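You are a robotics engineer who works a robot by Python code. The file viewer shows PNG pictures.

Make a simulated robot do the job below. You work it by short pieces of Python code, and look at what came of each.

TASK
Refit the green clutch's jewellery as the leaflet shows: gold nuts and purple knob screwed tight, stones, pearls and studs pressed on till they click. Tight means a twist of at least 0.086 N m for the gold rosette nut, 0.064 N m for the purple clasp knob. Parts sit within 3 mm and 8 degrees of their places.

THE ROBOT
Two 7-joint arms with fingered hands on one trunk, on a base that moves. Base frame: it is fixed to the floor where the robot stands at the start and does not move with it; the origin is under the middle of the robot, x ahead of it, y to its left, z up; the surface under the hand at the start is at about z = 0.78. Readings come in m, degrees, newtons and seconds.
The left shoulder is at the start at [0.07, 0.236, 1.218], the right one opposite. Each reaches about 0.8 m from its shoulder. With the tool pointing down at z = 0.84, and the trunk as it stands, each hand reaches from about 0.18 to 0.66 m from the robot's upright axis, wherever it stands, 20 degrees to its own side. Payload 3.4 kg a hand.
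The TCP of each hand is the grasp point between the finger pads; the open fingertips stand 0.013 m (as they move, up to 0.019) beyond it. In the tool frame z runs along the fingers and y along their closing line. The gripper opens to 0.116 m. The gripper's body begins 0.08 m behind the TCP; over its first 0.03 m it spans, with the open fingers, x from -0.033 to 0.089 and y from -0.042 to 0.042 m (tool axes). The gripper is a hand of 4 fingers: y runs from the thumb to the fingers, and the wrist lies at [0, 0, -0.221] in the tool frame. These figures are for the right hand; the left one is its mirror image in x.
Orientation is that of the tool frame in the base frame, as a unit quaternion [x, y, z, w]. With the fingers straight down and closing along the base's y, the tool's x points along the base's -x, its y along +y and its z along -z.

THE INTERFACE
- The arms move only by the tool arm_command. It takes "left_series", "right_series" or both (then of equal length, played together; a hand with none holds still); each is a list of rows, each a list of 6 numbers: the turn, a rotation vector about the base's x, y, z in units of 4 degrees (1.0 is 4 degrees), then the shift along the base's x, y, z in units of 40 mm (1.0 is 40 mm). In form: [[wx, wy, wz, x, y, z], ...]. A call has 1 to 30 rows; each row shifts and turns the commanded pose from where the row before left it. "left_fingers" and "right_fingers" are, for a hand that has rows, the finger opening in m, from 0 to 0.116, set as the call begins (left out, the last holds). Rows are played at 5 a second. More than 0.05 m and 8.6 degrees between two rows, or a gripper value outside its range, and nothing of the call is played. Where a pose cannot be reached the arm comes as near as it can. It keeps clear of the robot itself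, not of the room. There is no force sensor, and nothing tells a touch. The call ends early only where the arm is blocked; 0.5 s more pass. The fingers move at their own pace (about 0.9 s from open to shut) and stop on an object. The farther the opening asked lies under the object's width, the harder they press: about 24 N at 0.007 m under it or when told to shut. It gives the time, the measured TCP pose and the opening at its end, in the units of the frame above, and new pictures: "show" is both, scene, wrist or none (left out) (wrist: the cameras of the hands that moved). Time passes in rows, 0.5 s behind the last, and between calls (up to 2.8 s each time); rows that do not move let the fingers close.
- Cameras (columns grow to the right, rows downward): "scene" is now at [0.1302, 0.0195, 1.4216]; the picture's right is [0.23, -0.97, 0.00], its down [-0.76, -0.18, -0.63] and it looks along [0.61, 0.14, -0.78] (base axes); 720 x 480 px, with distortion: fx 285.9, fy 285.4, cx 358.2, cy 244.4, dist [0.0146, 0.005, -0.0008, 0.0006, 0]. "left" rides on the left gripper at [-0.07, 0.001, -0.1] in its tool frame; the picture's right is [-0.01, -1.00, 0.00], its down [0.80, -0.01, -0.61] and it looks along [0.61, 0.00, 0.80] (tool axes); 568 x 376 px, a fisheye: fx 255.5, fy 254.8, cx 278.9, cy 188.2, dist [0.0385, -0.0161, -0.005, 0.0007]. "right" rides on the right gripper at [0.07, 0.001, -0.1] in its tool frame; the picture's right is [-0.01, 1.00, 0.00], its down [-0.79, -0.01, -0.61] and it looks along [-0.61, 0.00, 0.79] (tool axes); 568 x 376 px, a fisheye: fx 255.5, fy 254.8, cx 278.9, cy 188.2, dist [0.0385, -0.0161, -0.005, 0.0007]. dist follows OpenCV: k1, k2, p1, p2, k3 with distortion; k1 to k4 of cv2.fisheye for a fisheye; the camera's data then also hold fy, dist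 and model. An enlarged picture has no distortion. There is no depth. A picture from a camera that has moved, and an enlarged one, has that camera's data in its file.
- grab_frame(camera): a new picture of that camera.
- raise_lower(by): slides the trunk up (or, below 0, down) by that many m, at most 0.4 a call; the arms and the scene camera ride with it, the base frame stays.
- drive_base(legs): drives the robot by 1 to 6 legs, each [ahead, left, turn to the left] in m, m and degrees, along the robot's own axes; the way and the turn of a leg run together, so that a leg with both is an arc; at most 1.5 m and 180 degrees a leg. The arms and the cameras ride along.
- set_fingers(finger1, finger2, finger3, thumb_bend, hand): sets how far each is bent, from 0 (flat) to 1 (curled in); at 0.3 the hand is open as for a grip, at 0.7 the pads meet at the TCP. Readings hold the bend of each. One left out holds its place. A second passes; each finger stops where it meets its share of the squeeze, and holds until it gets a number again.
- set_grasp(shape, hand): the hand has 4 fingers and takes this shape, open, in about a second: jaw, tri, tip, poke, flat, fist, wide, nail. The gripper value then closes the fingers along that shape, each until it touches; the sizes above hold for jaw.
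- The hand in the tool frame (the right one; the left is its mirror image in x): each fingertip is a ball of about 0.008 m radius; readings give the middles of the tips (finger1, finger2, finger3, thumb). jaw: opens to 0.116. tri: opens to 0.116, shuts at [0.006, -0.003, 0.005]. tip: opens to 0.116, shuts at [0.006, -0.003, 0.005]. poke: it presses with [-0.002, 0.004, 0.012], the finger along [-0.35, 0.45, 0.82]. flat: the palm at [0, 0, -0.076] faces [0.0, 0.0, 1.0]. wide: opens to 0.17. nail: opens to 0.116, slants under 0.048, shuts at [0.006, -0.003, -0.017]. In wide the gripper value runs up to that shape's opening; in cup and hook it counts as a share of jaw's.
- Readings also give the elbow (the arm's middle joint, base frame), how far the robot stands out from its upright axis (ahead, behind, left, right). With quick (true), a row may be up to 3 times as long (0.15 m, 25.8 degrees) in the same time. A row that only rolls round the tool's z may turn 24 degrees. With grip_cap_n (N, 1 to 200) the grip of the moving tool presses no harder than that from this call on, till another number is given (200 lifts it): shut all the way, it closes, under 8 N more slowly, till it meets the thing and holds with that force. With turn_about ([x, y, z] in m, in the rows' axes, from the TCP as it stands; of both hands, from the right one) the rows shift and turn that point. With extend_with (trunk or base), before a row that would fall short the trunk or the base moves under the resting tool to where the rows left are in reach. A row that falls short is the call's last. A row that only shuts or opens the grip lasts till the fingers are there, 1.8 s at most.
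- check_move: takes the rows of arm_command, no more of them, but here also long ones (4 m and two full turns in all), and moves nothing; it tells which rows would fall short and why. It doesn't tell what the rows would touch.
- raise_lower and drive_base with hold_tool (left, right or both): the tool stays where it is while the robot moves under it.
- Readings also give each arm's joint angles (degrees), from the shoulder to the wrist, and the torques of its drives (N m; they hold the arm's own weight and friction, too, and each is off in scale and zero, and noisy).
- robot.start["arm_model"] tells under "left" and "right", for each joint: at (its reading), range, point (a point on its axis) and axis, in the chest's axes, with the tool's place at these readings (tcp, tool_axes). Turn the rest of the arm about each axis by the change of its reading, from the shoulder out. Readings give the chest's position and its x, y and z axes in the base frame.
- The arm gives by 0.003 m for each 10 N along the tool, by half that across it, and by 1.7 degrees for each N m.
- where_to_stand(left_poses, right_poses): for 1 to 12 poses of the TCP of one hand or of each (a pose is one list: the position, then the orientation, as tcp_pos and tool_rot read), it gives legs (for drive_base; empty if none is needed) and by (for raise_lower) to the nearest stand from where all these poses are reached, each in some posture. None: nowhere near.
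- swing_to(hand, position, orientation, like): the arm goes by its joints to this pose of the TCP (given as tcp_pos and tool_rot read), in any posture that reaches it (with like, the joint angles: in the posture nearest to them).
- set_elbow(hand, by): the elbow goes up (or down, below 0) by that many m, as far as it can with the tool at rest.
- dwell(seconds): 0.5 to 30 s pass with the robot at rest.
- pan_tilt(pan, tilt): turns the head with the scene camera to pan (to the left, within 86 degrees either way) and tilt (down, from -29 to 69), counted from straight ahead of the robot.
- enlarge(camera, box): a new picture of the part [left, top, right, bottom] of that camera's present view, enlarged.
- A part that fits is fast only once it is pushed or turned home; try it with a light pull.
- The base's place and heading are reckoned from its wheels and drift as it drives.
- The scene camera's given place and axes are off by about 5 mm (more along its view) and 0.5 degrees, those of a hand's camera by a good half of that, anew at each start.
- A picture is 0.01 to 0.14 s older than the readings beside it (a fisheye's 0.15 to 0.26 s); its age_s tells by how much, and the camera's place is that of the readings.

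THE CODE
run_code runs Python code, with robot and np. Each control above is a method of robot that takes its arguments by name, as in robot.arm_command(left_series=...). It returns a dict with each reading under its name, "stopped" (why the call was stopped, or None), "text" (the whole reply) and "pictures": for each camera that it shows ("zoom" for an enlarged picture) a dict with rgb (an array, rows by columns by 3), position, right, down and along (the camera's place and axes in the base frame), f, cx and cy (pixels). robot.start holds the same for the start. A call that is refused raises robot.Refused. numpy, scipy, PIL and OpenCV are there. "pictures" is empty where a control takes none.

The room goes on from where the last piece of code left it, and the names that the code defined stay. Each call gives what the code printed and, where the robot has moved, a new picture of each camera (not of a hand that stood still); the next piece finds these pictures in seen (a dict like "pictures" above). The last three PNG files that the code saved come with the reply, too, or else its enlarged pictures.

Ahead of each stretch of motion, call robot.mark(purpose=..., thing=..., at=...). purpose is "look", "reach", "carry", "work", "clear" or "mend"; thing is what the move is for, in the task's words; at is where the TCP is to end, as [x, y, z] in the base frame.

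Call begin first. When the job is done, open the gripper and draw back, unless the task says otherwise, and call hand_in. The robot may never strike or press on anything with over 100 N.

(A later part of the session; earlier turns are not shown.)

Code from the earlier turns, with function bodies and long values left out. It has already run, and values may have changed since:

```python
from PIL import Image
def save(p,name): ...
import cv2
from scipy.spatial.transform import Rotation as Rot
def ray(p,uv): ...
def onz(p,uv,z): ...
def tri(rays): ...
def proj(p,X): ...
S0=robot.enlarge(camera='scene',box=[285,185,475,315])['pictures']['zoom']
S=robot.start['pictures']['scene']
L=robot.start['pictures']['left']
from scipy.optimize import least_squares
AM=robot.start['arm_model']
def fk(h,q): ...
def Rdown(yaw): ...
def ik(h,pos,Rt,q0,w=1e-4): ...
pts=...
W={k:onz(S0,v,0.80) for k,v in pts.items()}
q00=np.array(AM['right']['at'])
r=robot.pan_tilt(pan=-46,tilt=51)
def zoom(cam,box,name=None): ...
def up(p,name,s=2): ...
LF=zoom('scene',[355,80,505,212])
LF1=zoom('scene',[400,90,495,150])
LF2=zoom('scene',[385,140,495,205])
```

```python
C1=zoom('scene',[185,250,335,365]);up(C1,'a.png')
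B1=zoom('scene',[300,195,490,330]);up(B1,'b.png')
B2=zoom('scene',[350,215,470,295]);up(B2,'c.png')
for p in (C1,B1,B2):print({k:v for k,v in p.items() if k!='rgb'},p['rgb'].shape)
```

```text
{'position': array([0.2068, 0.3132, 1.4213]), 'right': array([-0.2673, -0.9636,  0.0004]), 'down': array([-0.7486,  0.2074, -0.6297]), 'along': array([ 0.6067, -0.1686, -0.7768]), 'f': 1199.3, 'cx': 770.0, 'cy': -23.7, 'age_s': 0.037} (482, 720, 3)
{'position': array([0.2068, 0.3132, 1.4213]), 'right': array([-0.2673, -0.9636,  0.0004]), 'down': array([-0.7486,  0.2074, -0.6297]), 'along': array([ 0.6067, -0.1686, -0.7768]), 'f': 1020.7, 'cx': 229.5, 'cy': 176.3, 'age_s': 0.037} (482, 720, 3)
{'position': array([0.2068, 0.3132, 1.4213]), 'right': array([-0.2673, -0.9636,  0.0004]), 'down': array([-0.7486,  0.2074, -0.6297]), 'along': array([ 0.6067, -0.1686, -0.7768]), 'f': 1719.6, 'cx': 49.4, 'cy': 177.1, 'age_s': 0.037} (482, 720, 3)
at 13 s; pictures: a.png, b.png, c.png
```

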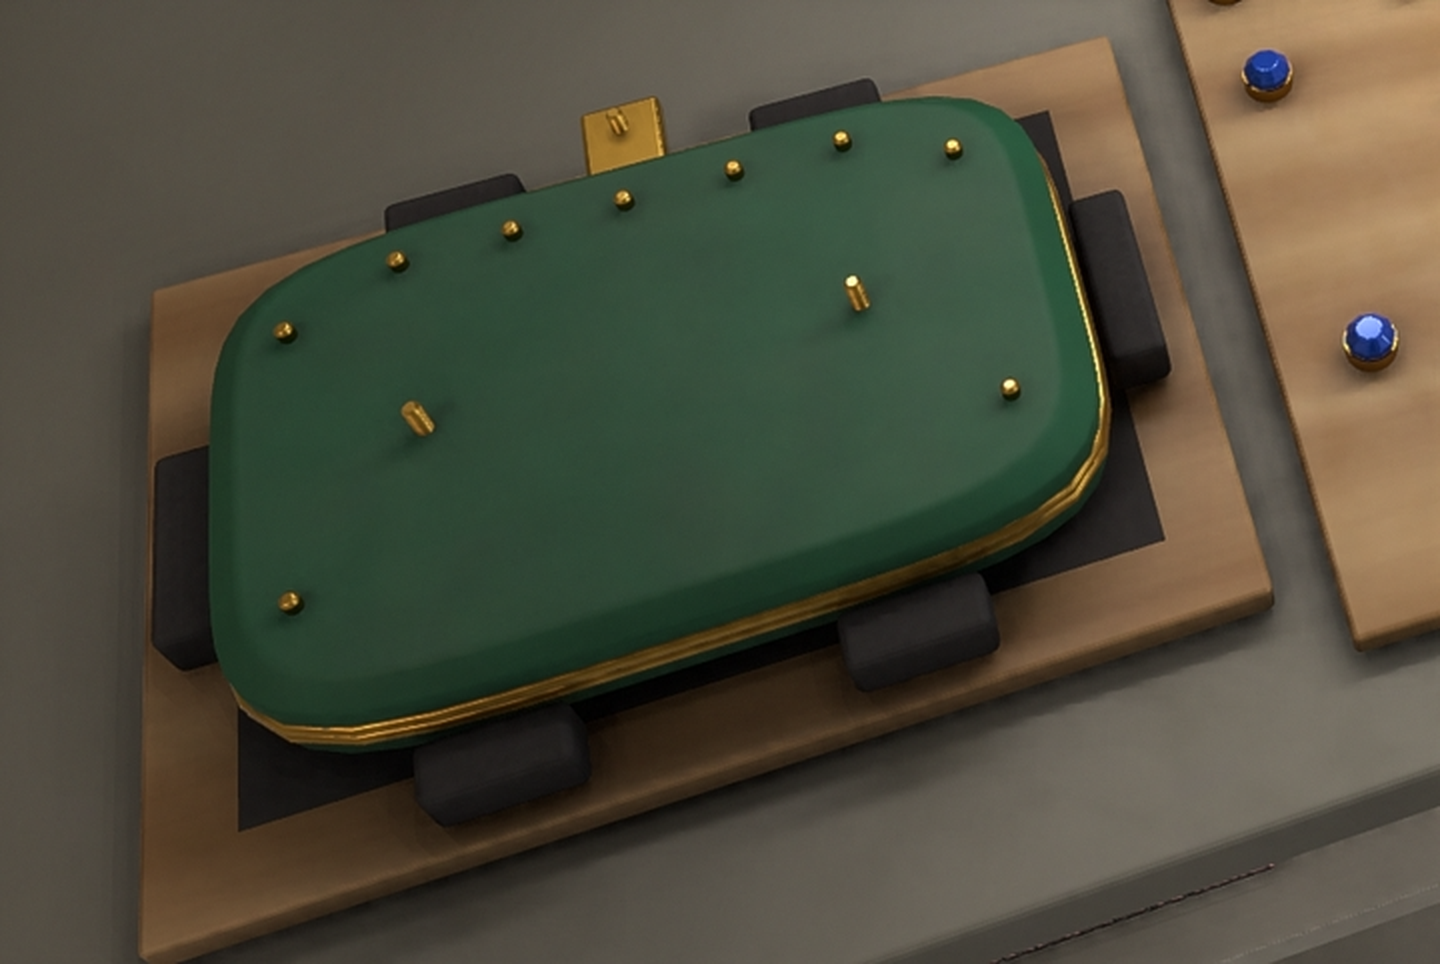

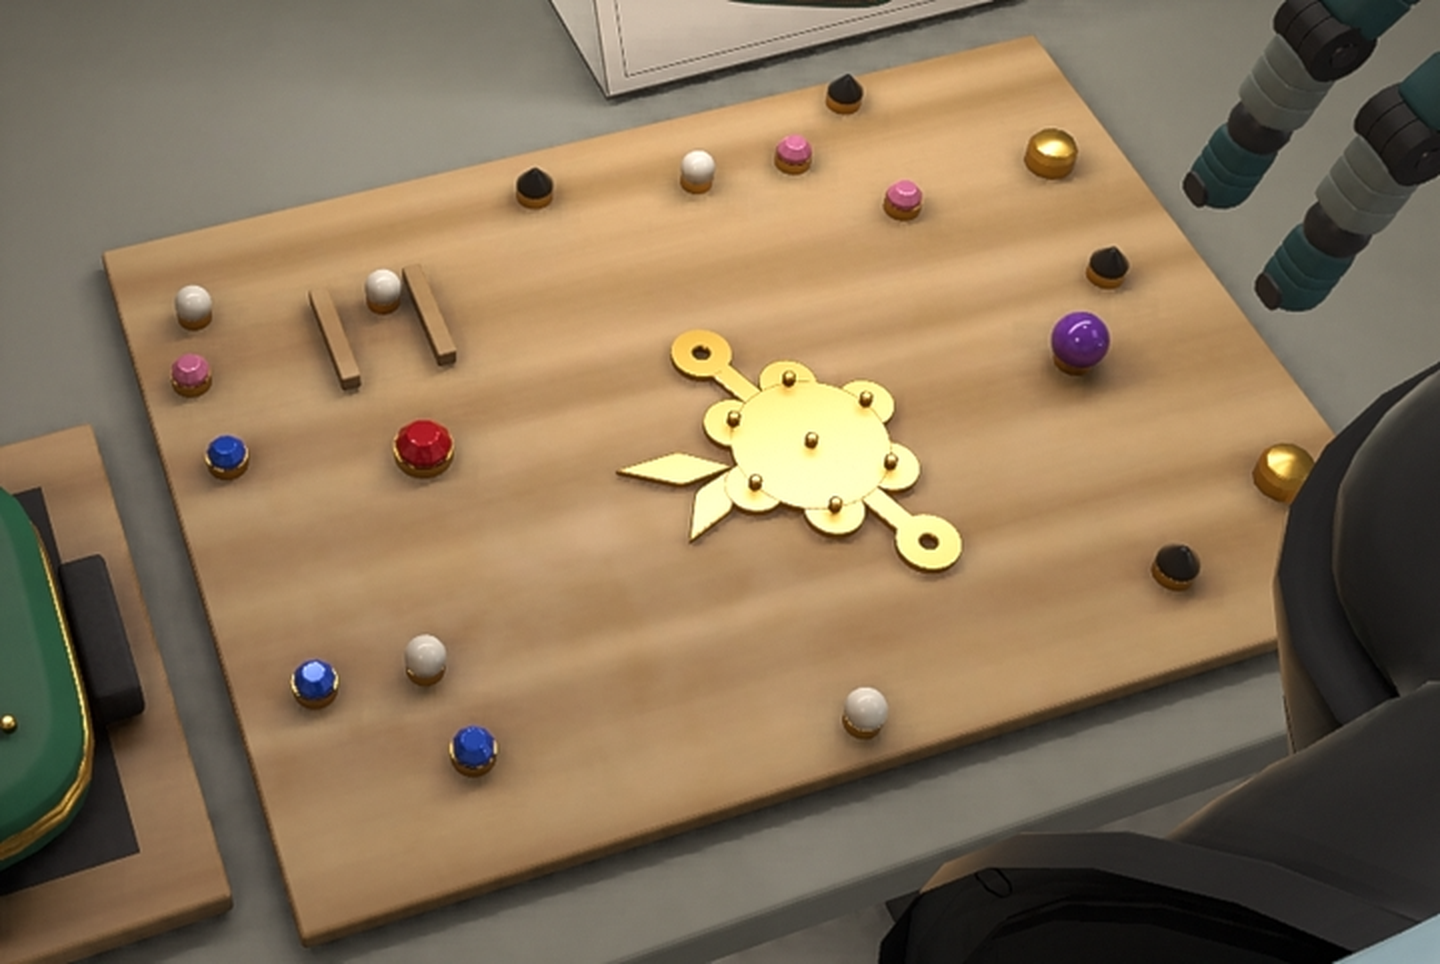

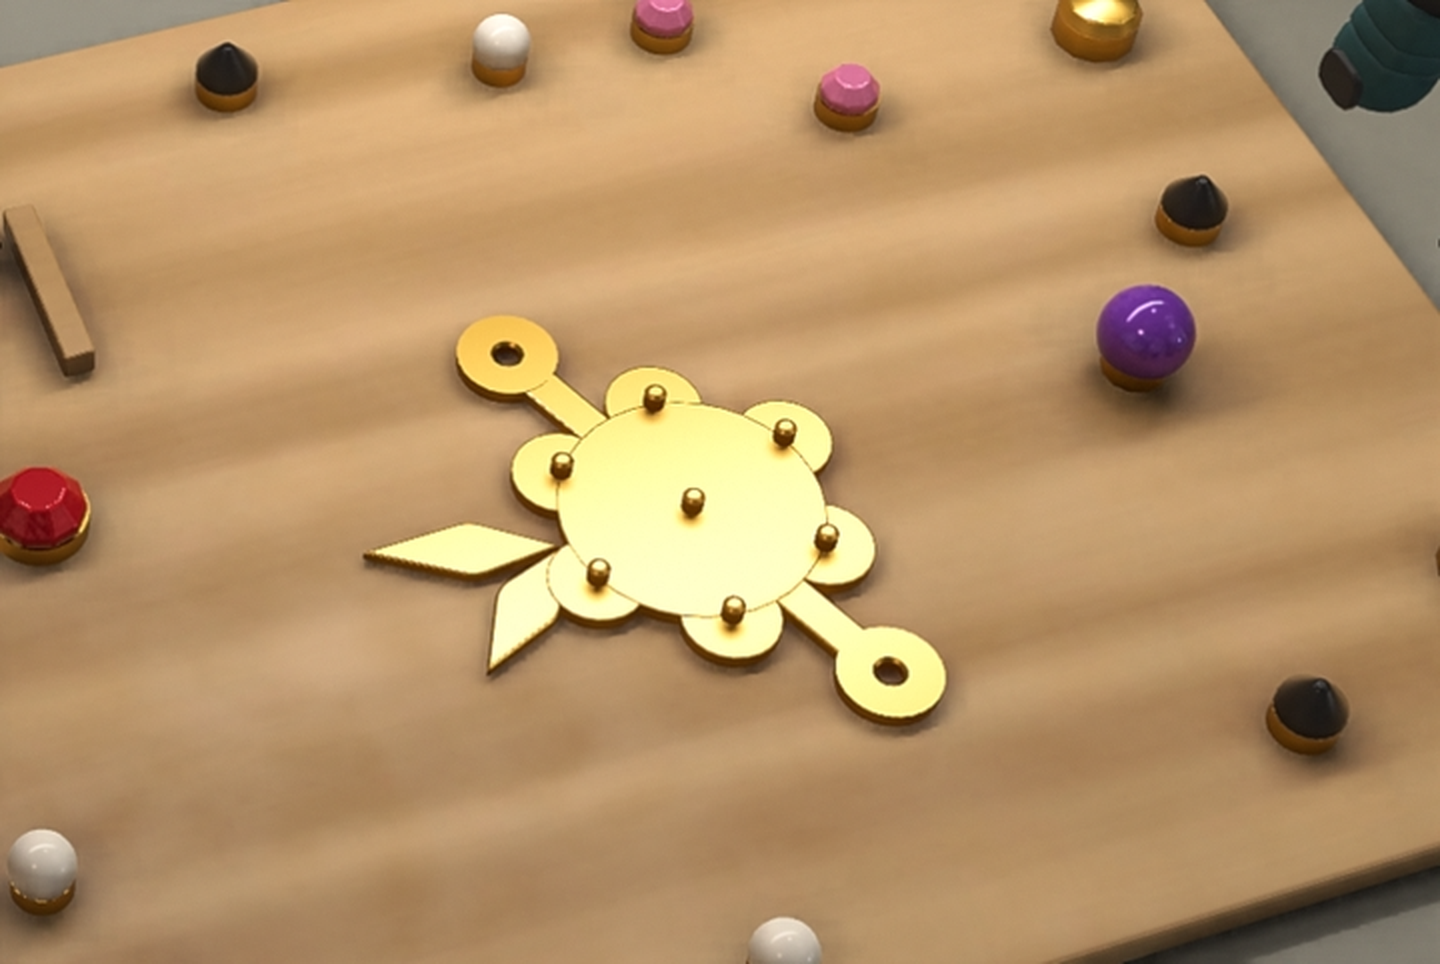

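```python
last=r
print(repr(r['right_tcp_pos']),repr(r['right_tool_rot']),type(r['right_tcp_pos']))
VIEWS={}
def cap(cam,box,key=None):
    p=dict(zoom(cam,box));p['cam']=cam;p['tcp']=np.array(last['right_tcp_pos']);p['rot']=np.array(last['right_tool_rot'])
    if key:VIEWS[key]=p
    return p
for k,p in (('C1',C1),('B1',B1),('B2',B2)): p['cam']='scene';VIEWS[k]=p
a=cap('right',[215,85,325,245],'r0a');up(a,'a.png')
b=cap('right',[300,105,410,245],'r0b');up(b,'b.png')
c=cap('right',[480,115,562,205],'r0c');up(c,'c.png')
for p in (a,b,c):print({k:v for k,v in p.items() if k!='rgb'},p['rgb'].shape)
e1=onz(B2,(445,335.5),0.783);e2=onz(B2,(253.5,176.5),0.783);print(e1,e2,np.linalg.norm(e1-e2),np.degrees(np.arctan2(*(e1-e2)[1::-1])))
for z in (0.81,0.82,0.83):
    s1=onz(C1,(412/2,408/2),z);s2=onz(C1,(852/2,282/2),z);print(s1,s2,np.linalg.norm(s1-s2),np.degrees(np.arctan2(*(s2-s1)[1::-1])))
```

```text
[0.4972, -0.0509, 1.0462] [-0.006, 1.0, 0.002, -0.003] <class 'list'>
{'position': array([ 0.4281, -0.0503,  1.1455]), 'right': array([-0.0007,  1.    ,  0.0028]), 'down': array([ 0.7965, -0.0011,  0.6046]), 'along': array([ 0.6046,  0.0026, -0.7965]), 'f': 853.6, 'cx': 316.5, 'cy': 371.1, 'age_s': 0.206, 'cam': 'right', 'tcp': array([ 0.4972, -0.0509,  1.0462]), 'rot': array([-0.006,  1.   ,  0.002, -0.003])} (568, 568, 3)
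{'position': array([ 0.4281, -0.0503,  1.1455]), 'right': array([-0.0007,  1.    ,  0.0028]), 'down': array([ 0.7965, -0.0011,  0.6046]), 'along': array([ 0.6046,  0.0026, -0.7965]), 'f': 923.9, 'cx': -21.7, 'cy': 340.1, 'age_s': 0.206, 'cam': 'right', 'tcp': array([ 0.4972, -0.0509,  1.0462]), 'rot': array([-0.006,  1.   ,  0.002, -0.003])} (568, 568, 3)
{'position': array([ 0.4281, -0.0503,  1.1455]), 'right': array([-0.0007,  1.    ,  0.0028]), 'down': array([ 0.7965, -0.0011,  0.6046]), 'along': array([ 0.6046,  0.0026, -0.7965]), 'f': 251.4, 'cx': 28.7, 'cy': 539.0, 'age_s': 0.206, 'cam': 'right', 'tcp': array([ 0.4972, -0.0509,  1.0462]), 'rot': array([-0.006,  1.   ,  0.002, -0.003])} (568, 568, 3)
[0.571  0.0294 0.783 ] [0.6796 0.0805 0.783 ] 0.12010045223695742 -154.77787494401292
[0.6093 0.5341 0.81  ] [0.6179 0.4097 0.81  ] 0.12468061444741195 -86.05420905103878
[0.6027 0.5305 0.82  ] [0.6111 0.4081 0.82  ] 0.12264101663214272 -86.05420905103878
[0.5961 0.5268 0.83  ] [0.6044 0.4065 0.83  ] 0.12060141881687343 -86.05420905103878
at 13 s; pictures: a.png, b.png, c.png
```

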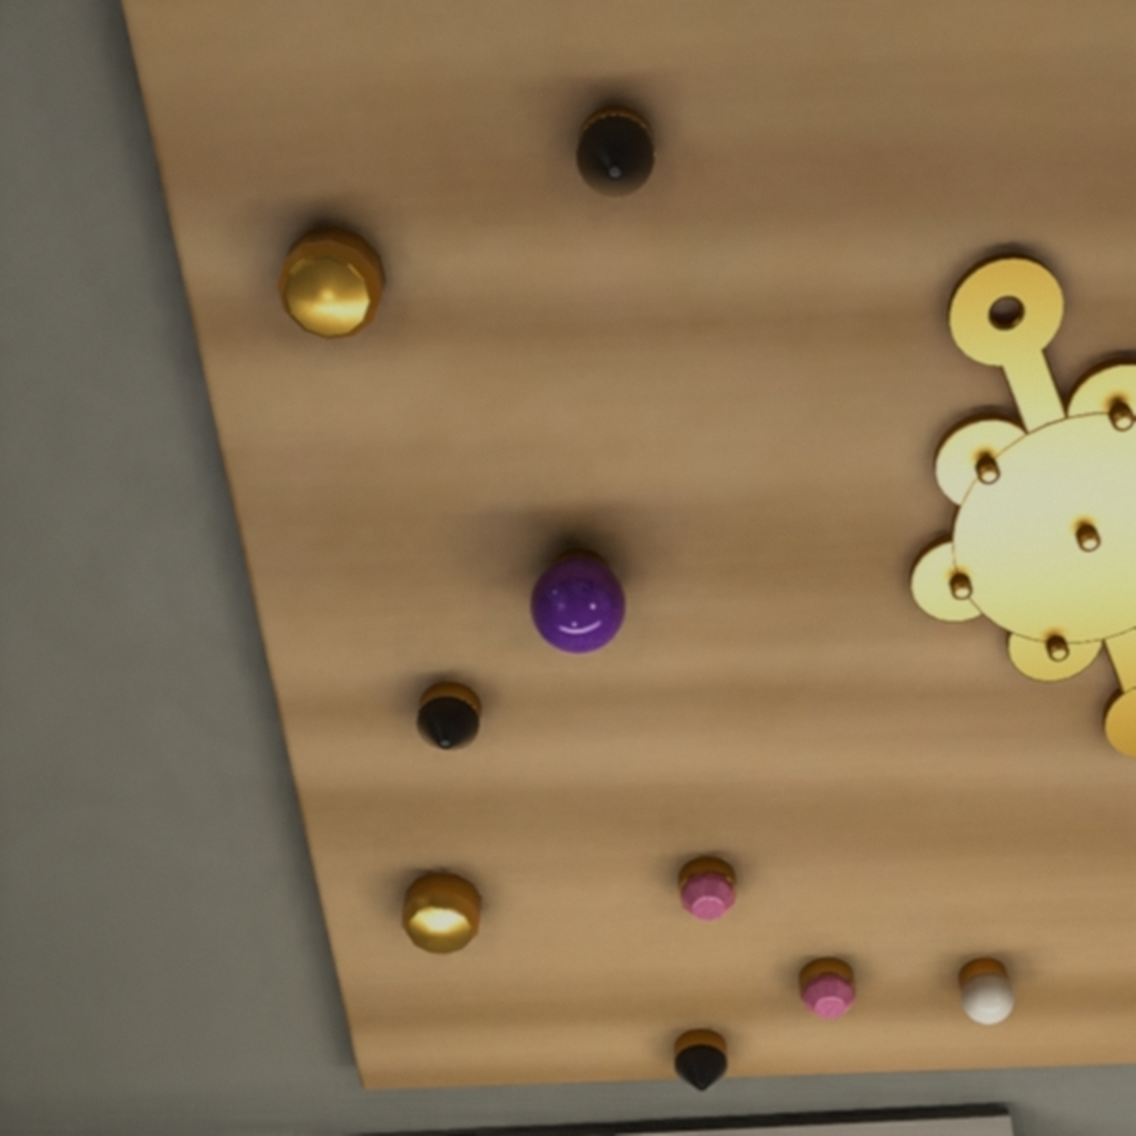

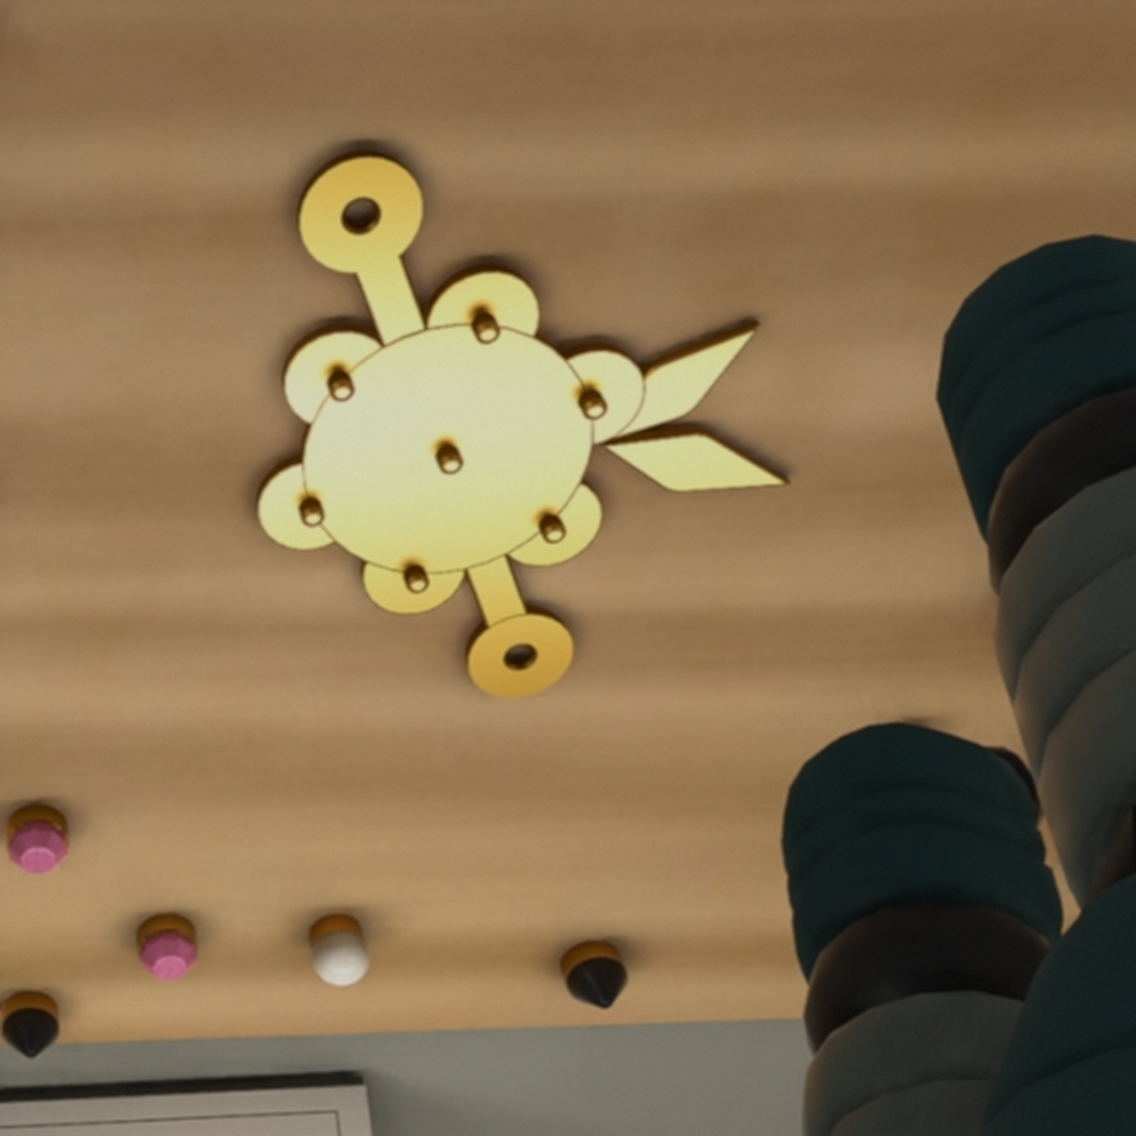

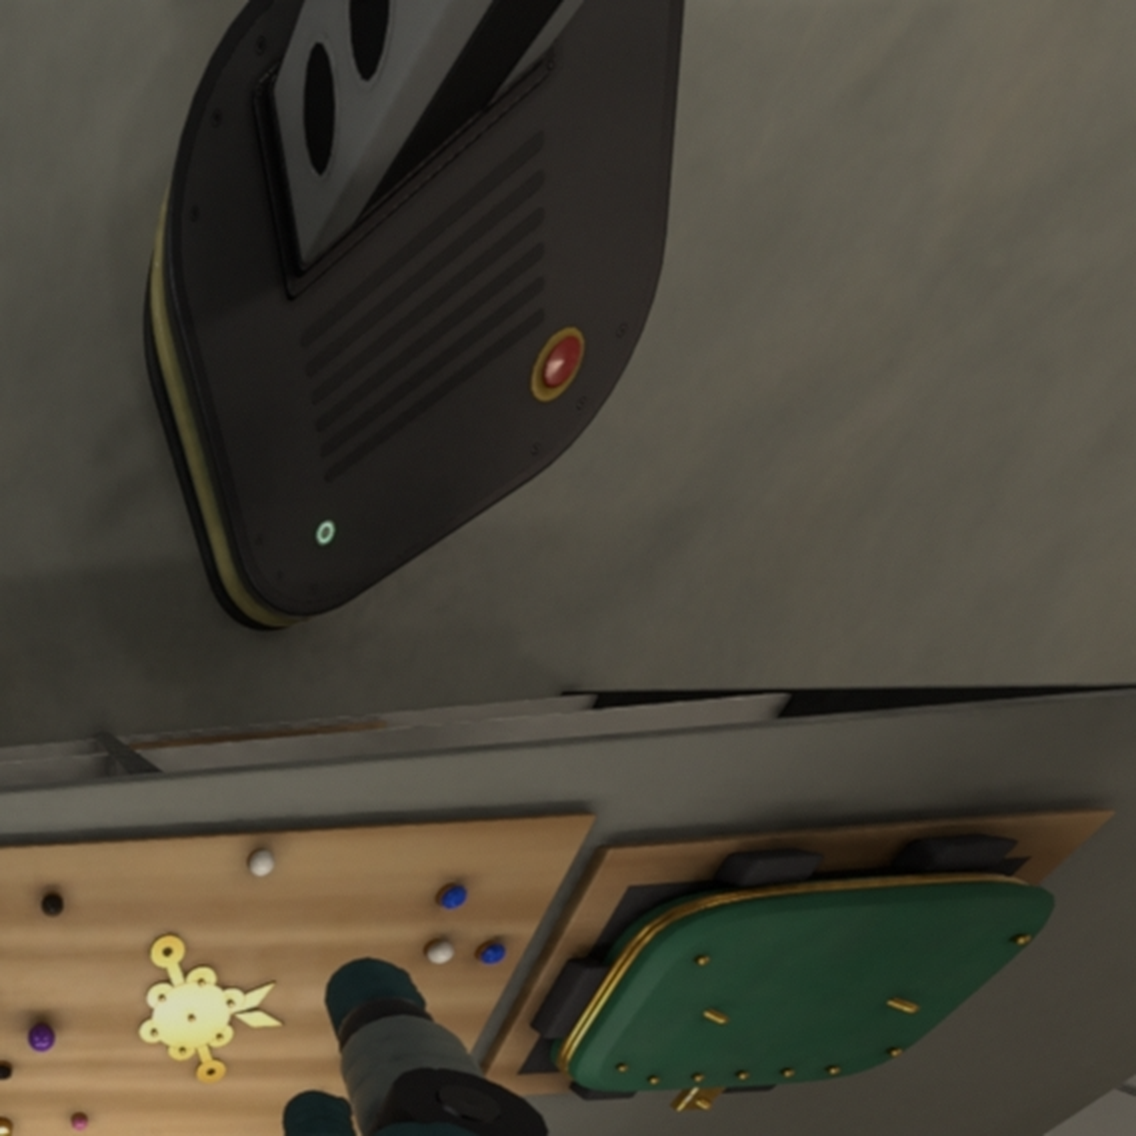

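```python
def h2(u,v): return ((u+0.5)/2-0.5,(v+0.5)/2-0.5)
print('eye1',*tri([ray(B2,h2(890,671)),ray(b,h2(361,215))]))
print('eye2',*tri([ray(B2,h2(507,353)),ray(b,h2(520,656))]))
print('purple',*tri([ray(B2,h2(1146,332)),ray(a,h2(578,605))]))
print('pearl',*tri([ray(B2,h2(500,43)),ray(b,h2(341,958))]))
print('studL',*tri([ray(C1,h2(412,408)),ray(c,h2(914,1008))]))
print('studR',*tri([ray(C1,h2(852,282)),ray(c,h2(723,1019))]))
print('postNL',*tri([ray(C1,h2(290,601)),ray(c,h2(1024,940))]))
print('postNR',*tri([ray(C1,h2(1010,387)),ray(c,h2(704,960))]))
def yawof(q):
    M=Rot.from_quat(q).as_matrix();return np.degrees(np.arctan2(-M[1,0],-M[0,0]))
def quat(yaw): return Rot.from_matrix(Rdown(yaw)).as_quat()
CMD={'pos':np.array(last['right_tcp_pos']),'R':Rot.from_quat(last['right_tool_rot']).as_matrix(),'yaw':yawof(last['right_tool_rot'])}
print(CMD)
print(robot.check_move(right_series=[[0,0,57/4,(0.62-0.497)/0.04,(0.055+0.051)/0.04,(0.80-1.046)/0.04],[0,0,0,0,0,2],[0,0,65/4,-0.4,10.2,0],[0,0,0,0,0,-1.3]])['text'])
```

```text
eye1 [0.5745 0.0316 0.7879] [0.005473308600473008, 0.005473308600472991]
eye2 [0.6804 0.0829 0.7931] [0.006471491512549642, 0.006471491512549712]
purple [ 0.6434 -0.0629  0.7967] [0.006483365151282091, 0.006483365151282079]
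pearl [0.7712 0.0518 0.8011] [0.00743016549072565, 0.007430165490725512]
studL [0.5892 0.5212 0.8491] [0.004561756266512446, 0.004561756266512606]
studR [0.5993 0.4047 0.8461] [0.004564956245779974, 0.0045649562457802184]
postNL [0.5445 0.5528 0.8427] [0.004726521426306631, 0.004726521426306743]
postNR [0.5591 0.3675 0.8392] [0.004876490743320738, 0.004876490743320729]
{'pos': array([ 0.4972, -0.0509,  1.0462]), 'R': array([[-0.9999, -0.012 , -0.006 ],
       [-0.012 ,  0.9999,  0.004 ],
       [ 0.006 ,  0.004 , -1.    ]]), 'yaw': np.float64(0.688232019700183)}
every row is in reach
right fingertips at the last pose, as now bent (base frame): [[0.559, 0.412, 0.823], [0.538, 0.444, 0.823], [0.65, 0.516, 0.823], [0.67, 0.484, 0.823]]
at 13 s; pictures: scene
```

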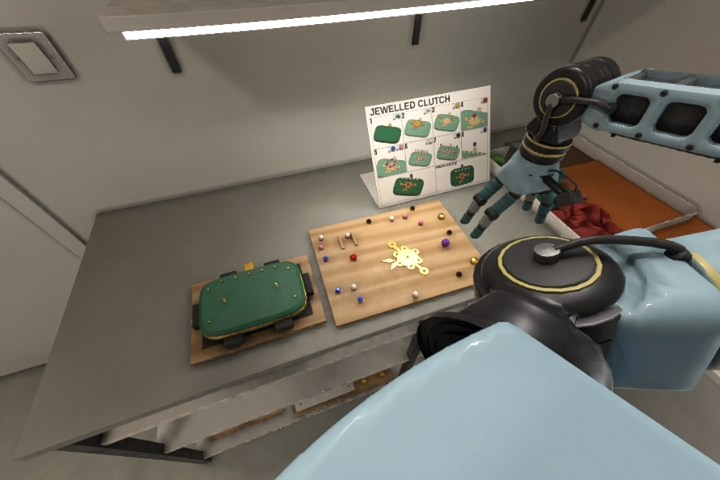

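```python
LOG=[]
def rows_to(p0,R0,p1,R1,dyaw=None,vmax=0.040,wmax=7.5,nmin=1,ease=True):
    dp=np.array(p1)-p0
    if dyaw is None: rv=Rot.from_matrix(R1@R0.T).as_rotvec(degrees=True)
    else: rv=np.array([0,0,dyaw])
    n=nmin
    while True:
        t=np.linspace(0,1,n+1);s=(0.5*t+0.5*(3*t**2-2*t**3)) if ease else t
        ds=np.diff(s)
        if ds.max()*np.linalg.norm(dp)<=vmax+1e-9 and ds.max()*np.linalg.norm(rv)<=wmax+1e-9:break
        n+=1
    return [list(np.r_[rv*d/4,dp*d/0.04]) for d in ds]
def play(rows,**kw):
    global last
    rows=[[float(x) for x in r] for r in rows]
    last=robot.arm_command(right_series=rows,**kw)
    ta=kw.get('turn_about')
    off=CMD['R'].T@np.array(ta) if ta is not None else np.zeros(3)
    for r in rows:
        P=CMD['pos']+CMD['R']@off+np.array(r[3:])*0.04
        CMD['R']=Rot.from_rotvec(np.array(r[:3])*4,degrees=True).as_matrix()@CMD['R'];CMD['yaw']+=r[2]*4
        CMD['pos']=P-CMD['R']@off
    LOG.append((dict(CMD),last));return last
def status(full=False):
    p=np.array(last['right_tcp_pos']);Rm=Rot.from_quat(last['right_tool_rot']).as_matrix()
    e=Rot.from_matrix(Rm@CMD['R'].T).as_rotvec(degrees=True)
    print('t',last['time'],'stop',last['stopped'],'tcp',p,'yaw %.1f'%CMD['yaw'],'err mm',np.round((p-CMD['pos'])*1000,1),'deg',np.round(e,2),'open',last['right_opening'])
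    print('  q',last['right_joint angles'],'tau',last['right_joint torques'])
    if full: print('  tips',last['right_fingertips'],'bend',last['right_bend'],'chest',last['chest position'],'base',last['robot x, y, heading'])
def goto(pos,yaw,vmax=0.040,nmin=1,**kw):
    R1=Rdown(yaw)
    dy=yaw-CMD['yaw']
    rows=rows_to(CMD['pos'],CMD['R'],pos,R1,dyaw=None if abs(dy)<150 else dy,vmax=vmax,nmin=nmin)
    r=play(rows,**kw);CMD['yaw']=yaw;return r
robot.mark(purpose='reach',thing='gold rosette',at=[0.625,0.055,0.795])
last=robot.set_grasp(shape='nail',hand='right');status(True)
goto([0.600,0.035,0.915],42,right_fingers=0.075);status(True)
print(last['text'])
```

```text
t 14.1 stop None tcp [ 0.4972 -0.0509  1.0462] yaw 0.7 err mm [0. 0. 0.] deg [0. 0. 0.] open 0.1158
  q [66.6, 143.9, -72.5, 128.4, -73.0, 81.0, 106.0] tau [-2.23, 3.42, 5.2, -1.01, -0.01, 0.12, -0.01]
  tips [[0.0188, 0.0657, 0.0041], [-0.0186, 0.0668, 0.0051], [-0.0192, -0.0657, 0.005], [0.0184, -0.0669, 0.0047]] bend [0.3, 0.3, 0.3, 0.3] chest [0.0878, 0.3101, 1.2172] base [0.0883, 0.3087, 30.4]
t 16.8 stop None tcp [0.6026 0.0367 0.9154] yaw 42.0 err mm [2.6 1.7 0.4] deg [ 0.4  -0.09 -0.31] open 0.0728
  q [59.3, 108.5, -81.0, 115.3, -89.8, 67.3, 86.3] tau [3.77, 5.94, 6.07, 0.34, 0.13, 0.03, -0.04]
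  tips [[0.0186, 0.0456, 0.0049], [-0.019, 0.0454, 0.0035], [-0.0197, -0.0449, 0.0032], [0.0186, -0.0453, 0.0044]] bend [0.45, 0.45, 0.45, 0.45] chest [0.0888, 0.3095, 1.2187] base [0.0883, 0.3087, 30.4]
time: 16.8
left_tcp_pos: [0.2634, 0.7356, 1.0618]
left_tool_rot: [-0.263, 0.965, -0.001, 0.0]
left_opening: 0.1157
left_shape: jaw
left_bend: [0.3, 0.3, 0.3, 0.3]
left_fingertips: [[-0.0189, 0.0671, 0.005], [0.0198, 0.0654, 0.0051], [0.0192, -0.0662, 0.0052], [-0.0185, -0.066, 0.0054]]
left_joint angles: [48.8, 66.3, -31.1, 127.5, 89.6, -115.1, 142.9]
left_joint torques: [7.82, 4.25, 4.94, 0.51, 0.0, 0.02, 0.04]
left_elbow: [-0.0022, 0.8118, 1.1567]
right_tcp_pos: [0.6026, 0.0367, 0.9154]
right_tool_rot: [-0.356, 0.935, 0.003, 0.002]
right_opening: 0.0728
right_shape: nail
right_bend: [0.45, 0.45, 0.45, 0.45]
right_fingertips: [[0.0186, 0.0456, 0.0049], [-0.019, 0.0454, 0.0035], [-0.0197, -0.0449, 0.0032], [0.0186, -0.0453, 0.0044]]
right_joint angles: [59.3, 108.5, -81.0, 115.3, -89.8, 67.3, 86.3]
right_joint torques: [3.77, 5.94, 6.07, 0.34, 0.13, 0.03, -0.04]
right_elbow: [0.3635, -0.1152, 1.2557]
right joints allow a turn about the tool's z of: [80.0, -250.0]
trunk travel left (down, up): [-0.724, 0.216]
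robot x, y, heading: [0.0883, 0.3087, 30.4]
stands out: [0.465, 0.263, 0.555, 0.568]
chest position: [0.0888, 0.3095, 1.2187]
chest axes: [[0.8613, 0.5081, -0.0014], [-0.5081, 0.8613, 0.0005], [0.0015, 0.0003, 1.0]]
head pan, tilt: [-46.0, 50.9]
at 17 s; pictures: scene, right
```

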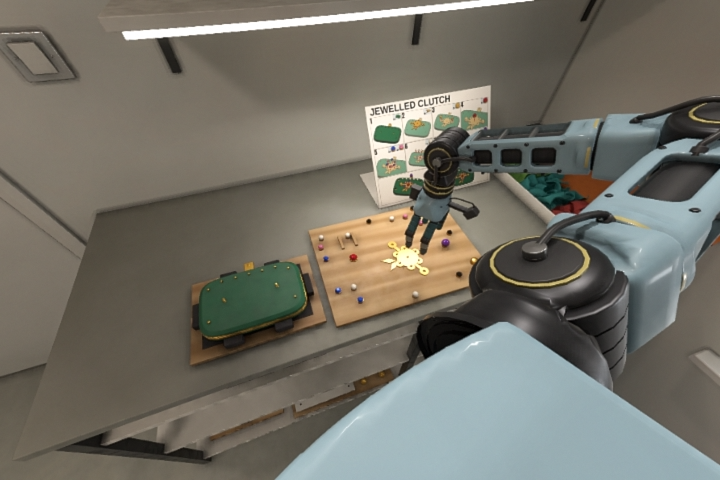

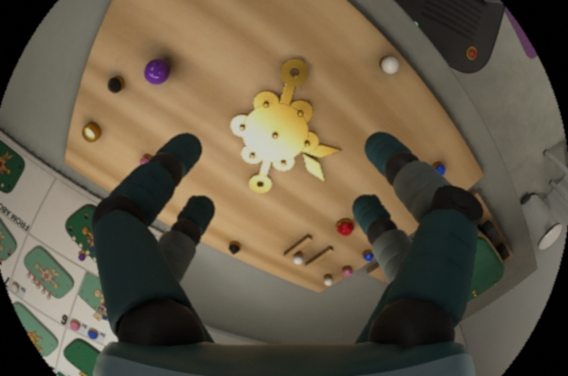

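```python
a=cap('right',[215,50,355,200],'r1a');up(a,'a.png')
b=cap('right',[340,110,440,250]);save(b,'b.png')
c=cap('scene',[385,185,485,265]);up(c,'c.png')
d=cap('right',[80,40,200,160],'r1b');d=cap('right',[220,200,380,300],'r1c')
print({k:v for k,v in a.items() if k!='rgb'})
```

```text
{'position': array([ 0.5503, -0.0085,  1.0147]), 'right': array([-0.6577,  0.7533,  0.0052]), 'down': array([0.5984, 0.5182, 0.6112]), 'along': array([ 0.4576,  0.405 , -0.7915]), 'f': 857.5, 'cx': 259.3, 'cy': 527.0, 'age_s': 0.194, 'cam': 'right', 'tcp': array([0.6026, 0.0367, 0.9154]), 'rot': array([-0.356,  0.935,  0.003,  0.002])}
at 17 s; pictures: a.png, b.png, c.png
```

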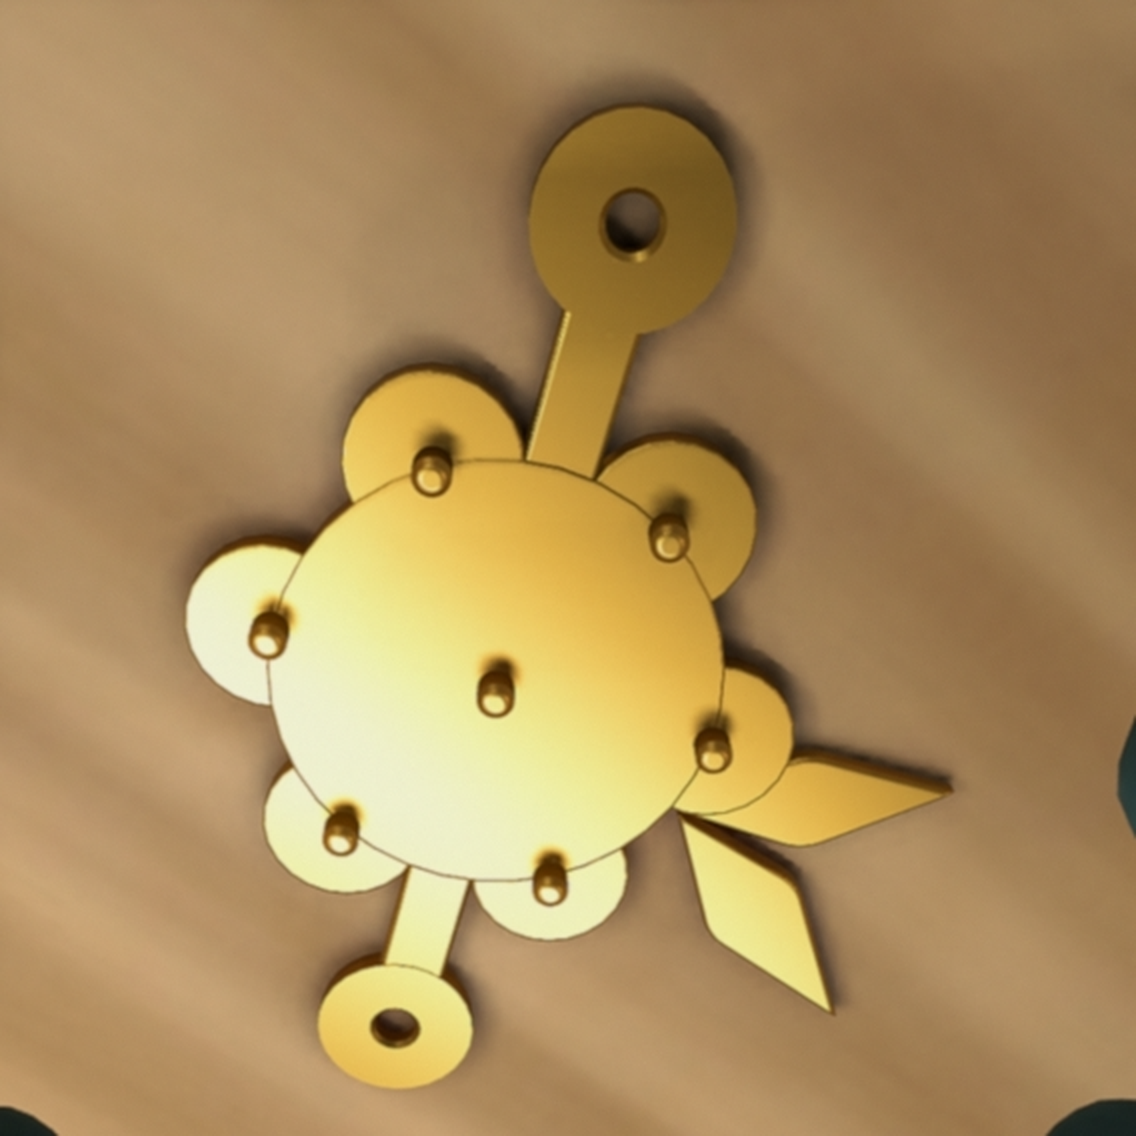

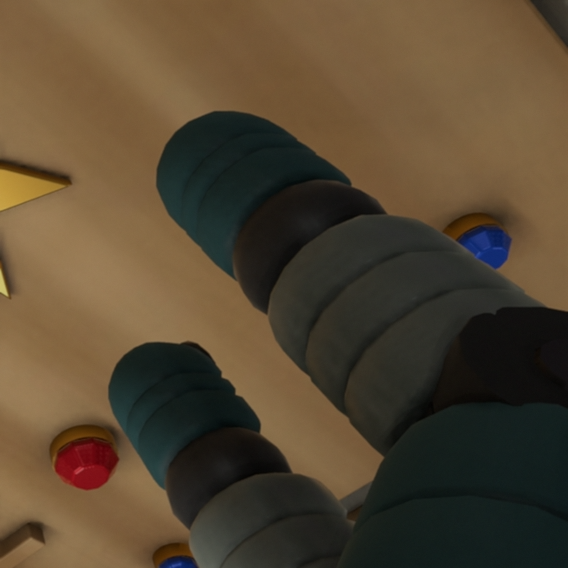

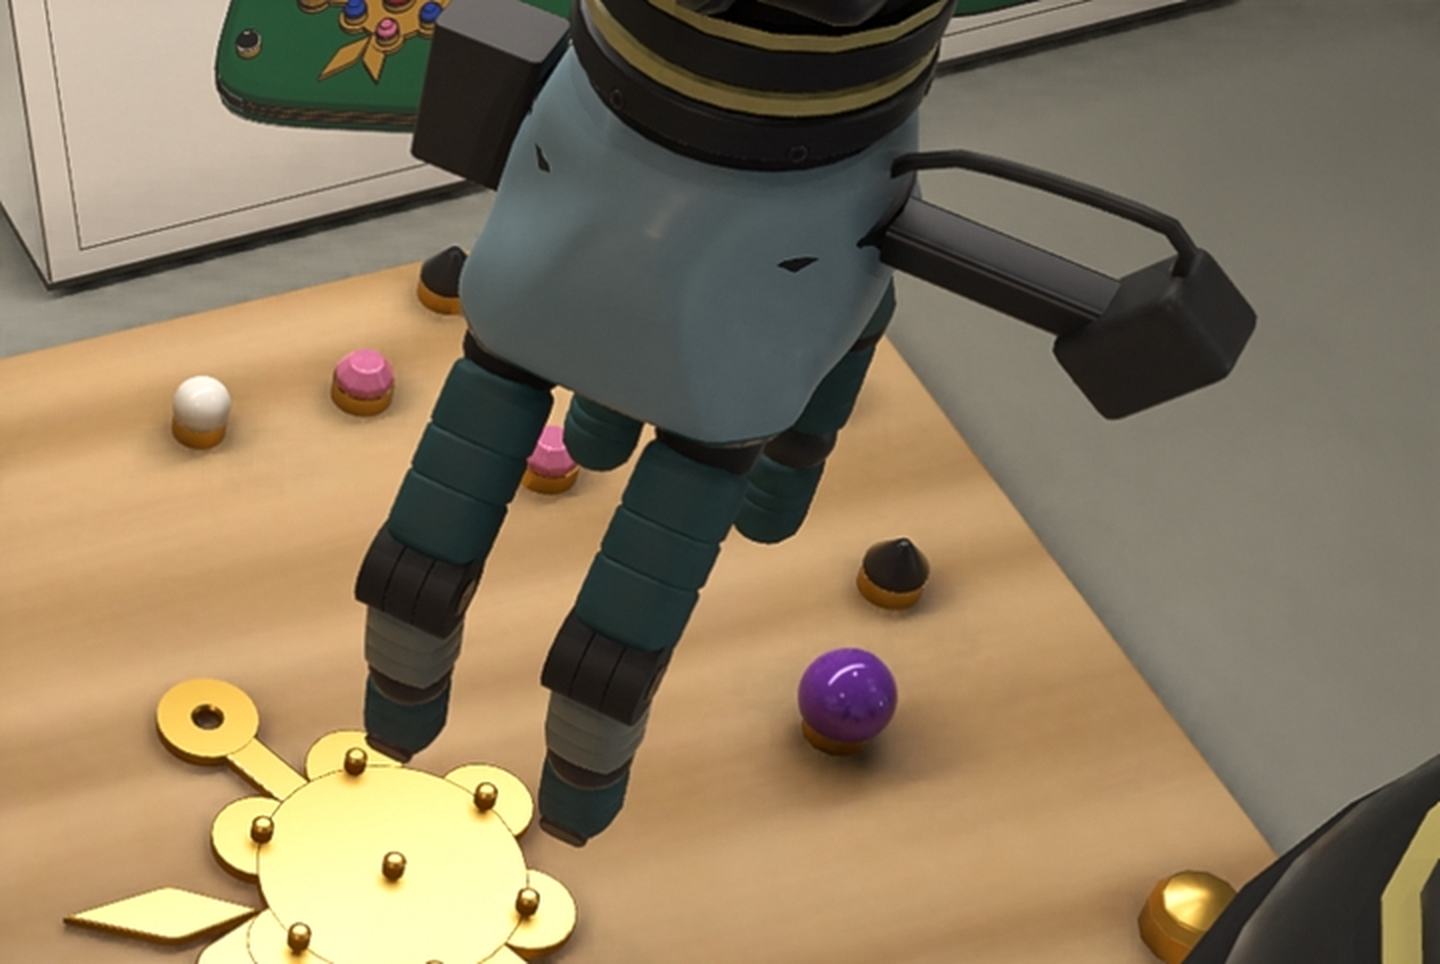

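```python
V=VIEWS
e1,r1=tri([ray(V['r1a'],h2(633,225)),ray(V['r0b'],h2(361,215))]);e2,r2=tri([ray(V['r1a'],h2(395,1028)),ray(V['r0b'],h2(520,656))])
print(e1,r1,e2,r2,np.linalg.norm(e1-e2))
def rectify(p,c,ang,z,half=(0.08,0.07),res=0.00015):
    xs=np.arange(-half[0],half[0],res);ys=np.arange(half[1],-half[1],-res)
    X,Y=np.meshgrid(xs,ys);ca,sa=np.cos(np.radians(ang)),np.sin(np.radians(ang))
    P=np.stack([c[0]+ca*X-sa*Y,c[1]+sa*X+ca*Y,np.full_like(X,z)],-1).reshape(-1,3)
    uv=proj(p,P).astype(np.float32).reshape(X.shape+(2,))
    im=cv2.remap(p['rgb'],uv[...,0],uv[...,1],cv2.INTER_CUBIC)
    for g in np.arange(-0.1,0.1,0.01):
        i=int(round((g+half[0])/res));j=int(round((half[1]-g)/res));col=(255,0,0) if abs(g)<1e-6 else (0,120,255)
        if 0<=i<im.shape[1]: im[::3,i]=col
        if 0<=j<im.shape[0]: im[j,::3]=col
    return im
z=(e1[2]+e2[2])/2
E1=onz(V['r1a'],h2(633,225),z);E2=onz(V['r1a'],h2(395,1028),z);ang=np.degrees(np.arctan2(*(E1-E2)[1::-1]));print(z,E1,E2,np.linalg.norm(E1-E2),ang)
Image.fromarray(rectify(V['r1a'],(E1+E2)/2,ang,z)).save('a.png')
```

```text
[0.5749 0.031  0.8005] [0.0007475463631931554, 0.000747546363193104] [0.6782 0.0795 0.8075] [0.0005685927140692519, 0.0005685927140690558] 0.11426835105227912
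0.8039907073447707 [0.5744 0.0311 0.804 ] [0.6807 0.0816 0.804 ] 0.11763134744902795 -154.61486805751034
at 17 s; pictures: a.png
```

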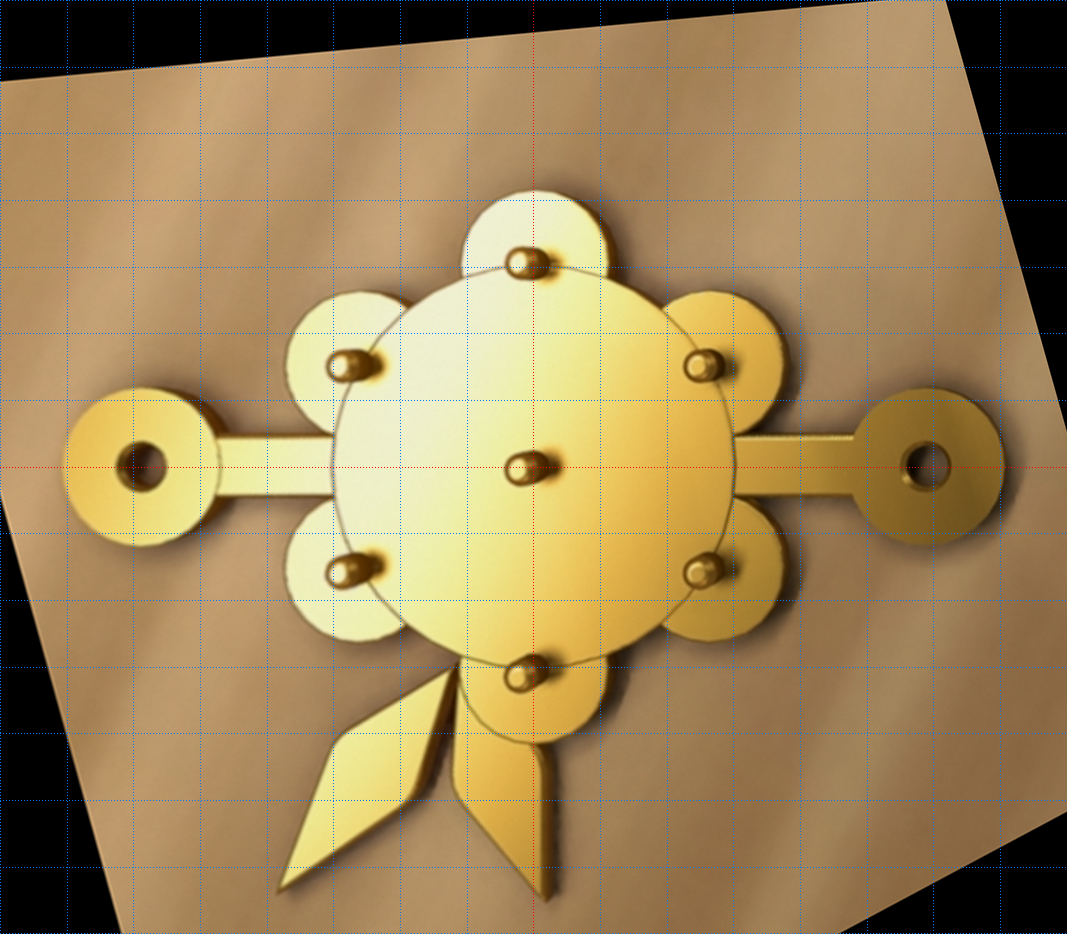

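```python
goto([0.618,0.049,0.880],80,right_fingers=0.088);status()
def boxof(X,rad,cam='right'):
    p=robot.grab_frame(camera=cam)['pictures'][cam]
    X=np.array(X,float);P=np.array([X+np.array([np.cos(t),np.sin(t),0])*rad for t in np.linspace(0,6.28,24)]+[X+[0,0,min(rad,0.02)],X-[0,0,min(rad,0.005)]])
    uv=proj(p,P);W_,H_=p['rgb'].shape[1],p['rgb'].shape[0]
    return [max(0,uv[:,0].min()),max(0,uv[:,1].min()),min(W_,uv[:,0].max()),min(H_,uv[:,1].max())]
RC=np.array([0.6275,0.056,0.80])
a=cap('right',boxof(RC,0.07),'r2a');save(a,'a.png')
cap('right',[200,190,370,320],'r2b')
goto([0.6255,0.055,0.850],115.4);status(True)
b=cap('right',boxof(RC,0.07),'r3a');save(b,'b.png')
cap('right',[220,200,350,320],'r3b')
```

```text
t 18.6 stop None tcp [0.6174 0.0507 0.8793] yaw 80.0 err mm [-0.6  1.7 -0.7] deg [0.35 0.29 0.02] open 0.0871
  q [55.8, 101.2, -81.4, 109.7, -92.0, 64.2, 49.8] tau [4.34, 6.07, 5.31, 0.12, -0.03, -0.01, -0.07]
t 20.3 stop None tcp [0.6253 0.0563 0.8509] yaw 115.4 err mm [-0.2  1.3  0.9] deg [ 0.09  0.35 -0.24] open 0.0871
  q [52.5, 96.5, -81.8, 105.7, -94.1, 60.9, 15.9] tau [4.32, 6.31, 5.77, -0.34, -0.08, -0.08, -0.09]
  tips [[0.0201, 0.0522, 0.004], [-0.0186, 0.0519, 0.0042], [-0.0192, -0.0521, 0.0044], [0.0195, -0.0522, 0.0051]] bend [0.4, 0.4, 0.4, 0.4] chest [0.0891, 0.3096, 1.2187] base [0.0883, 0.3087, 30.4]
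at 20 s; pictures: scene, right, a.png, b.png
```

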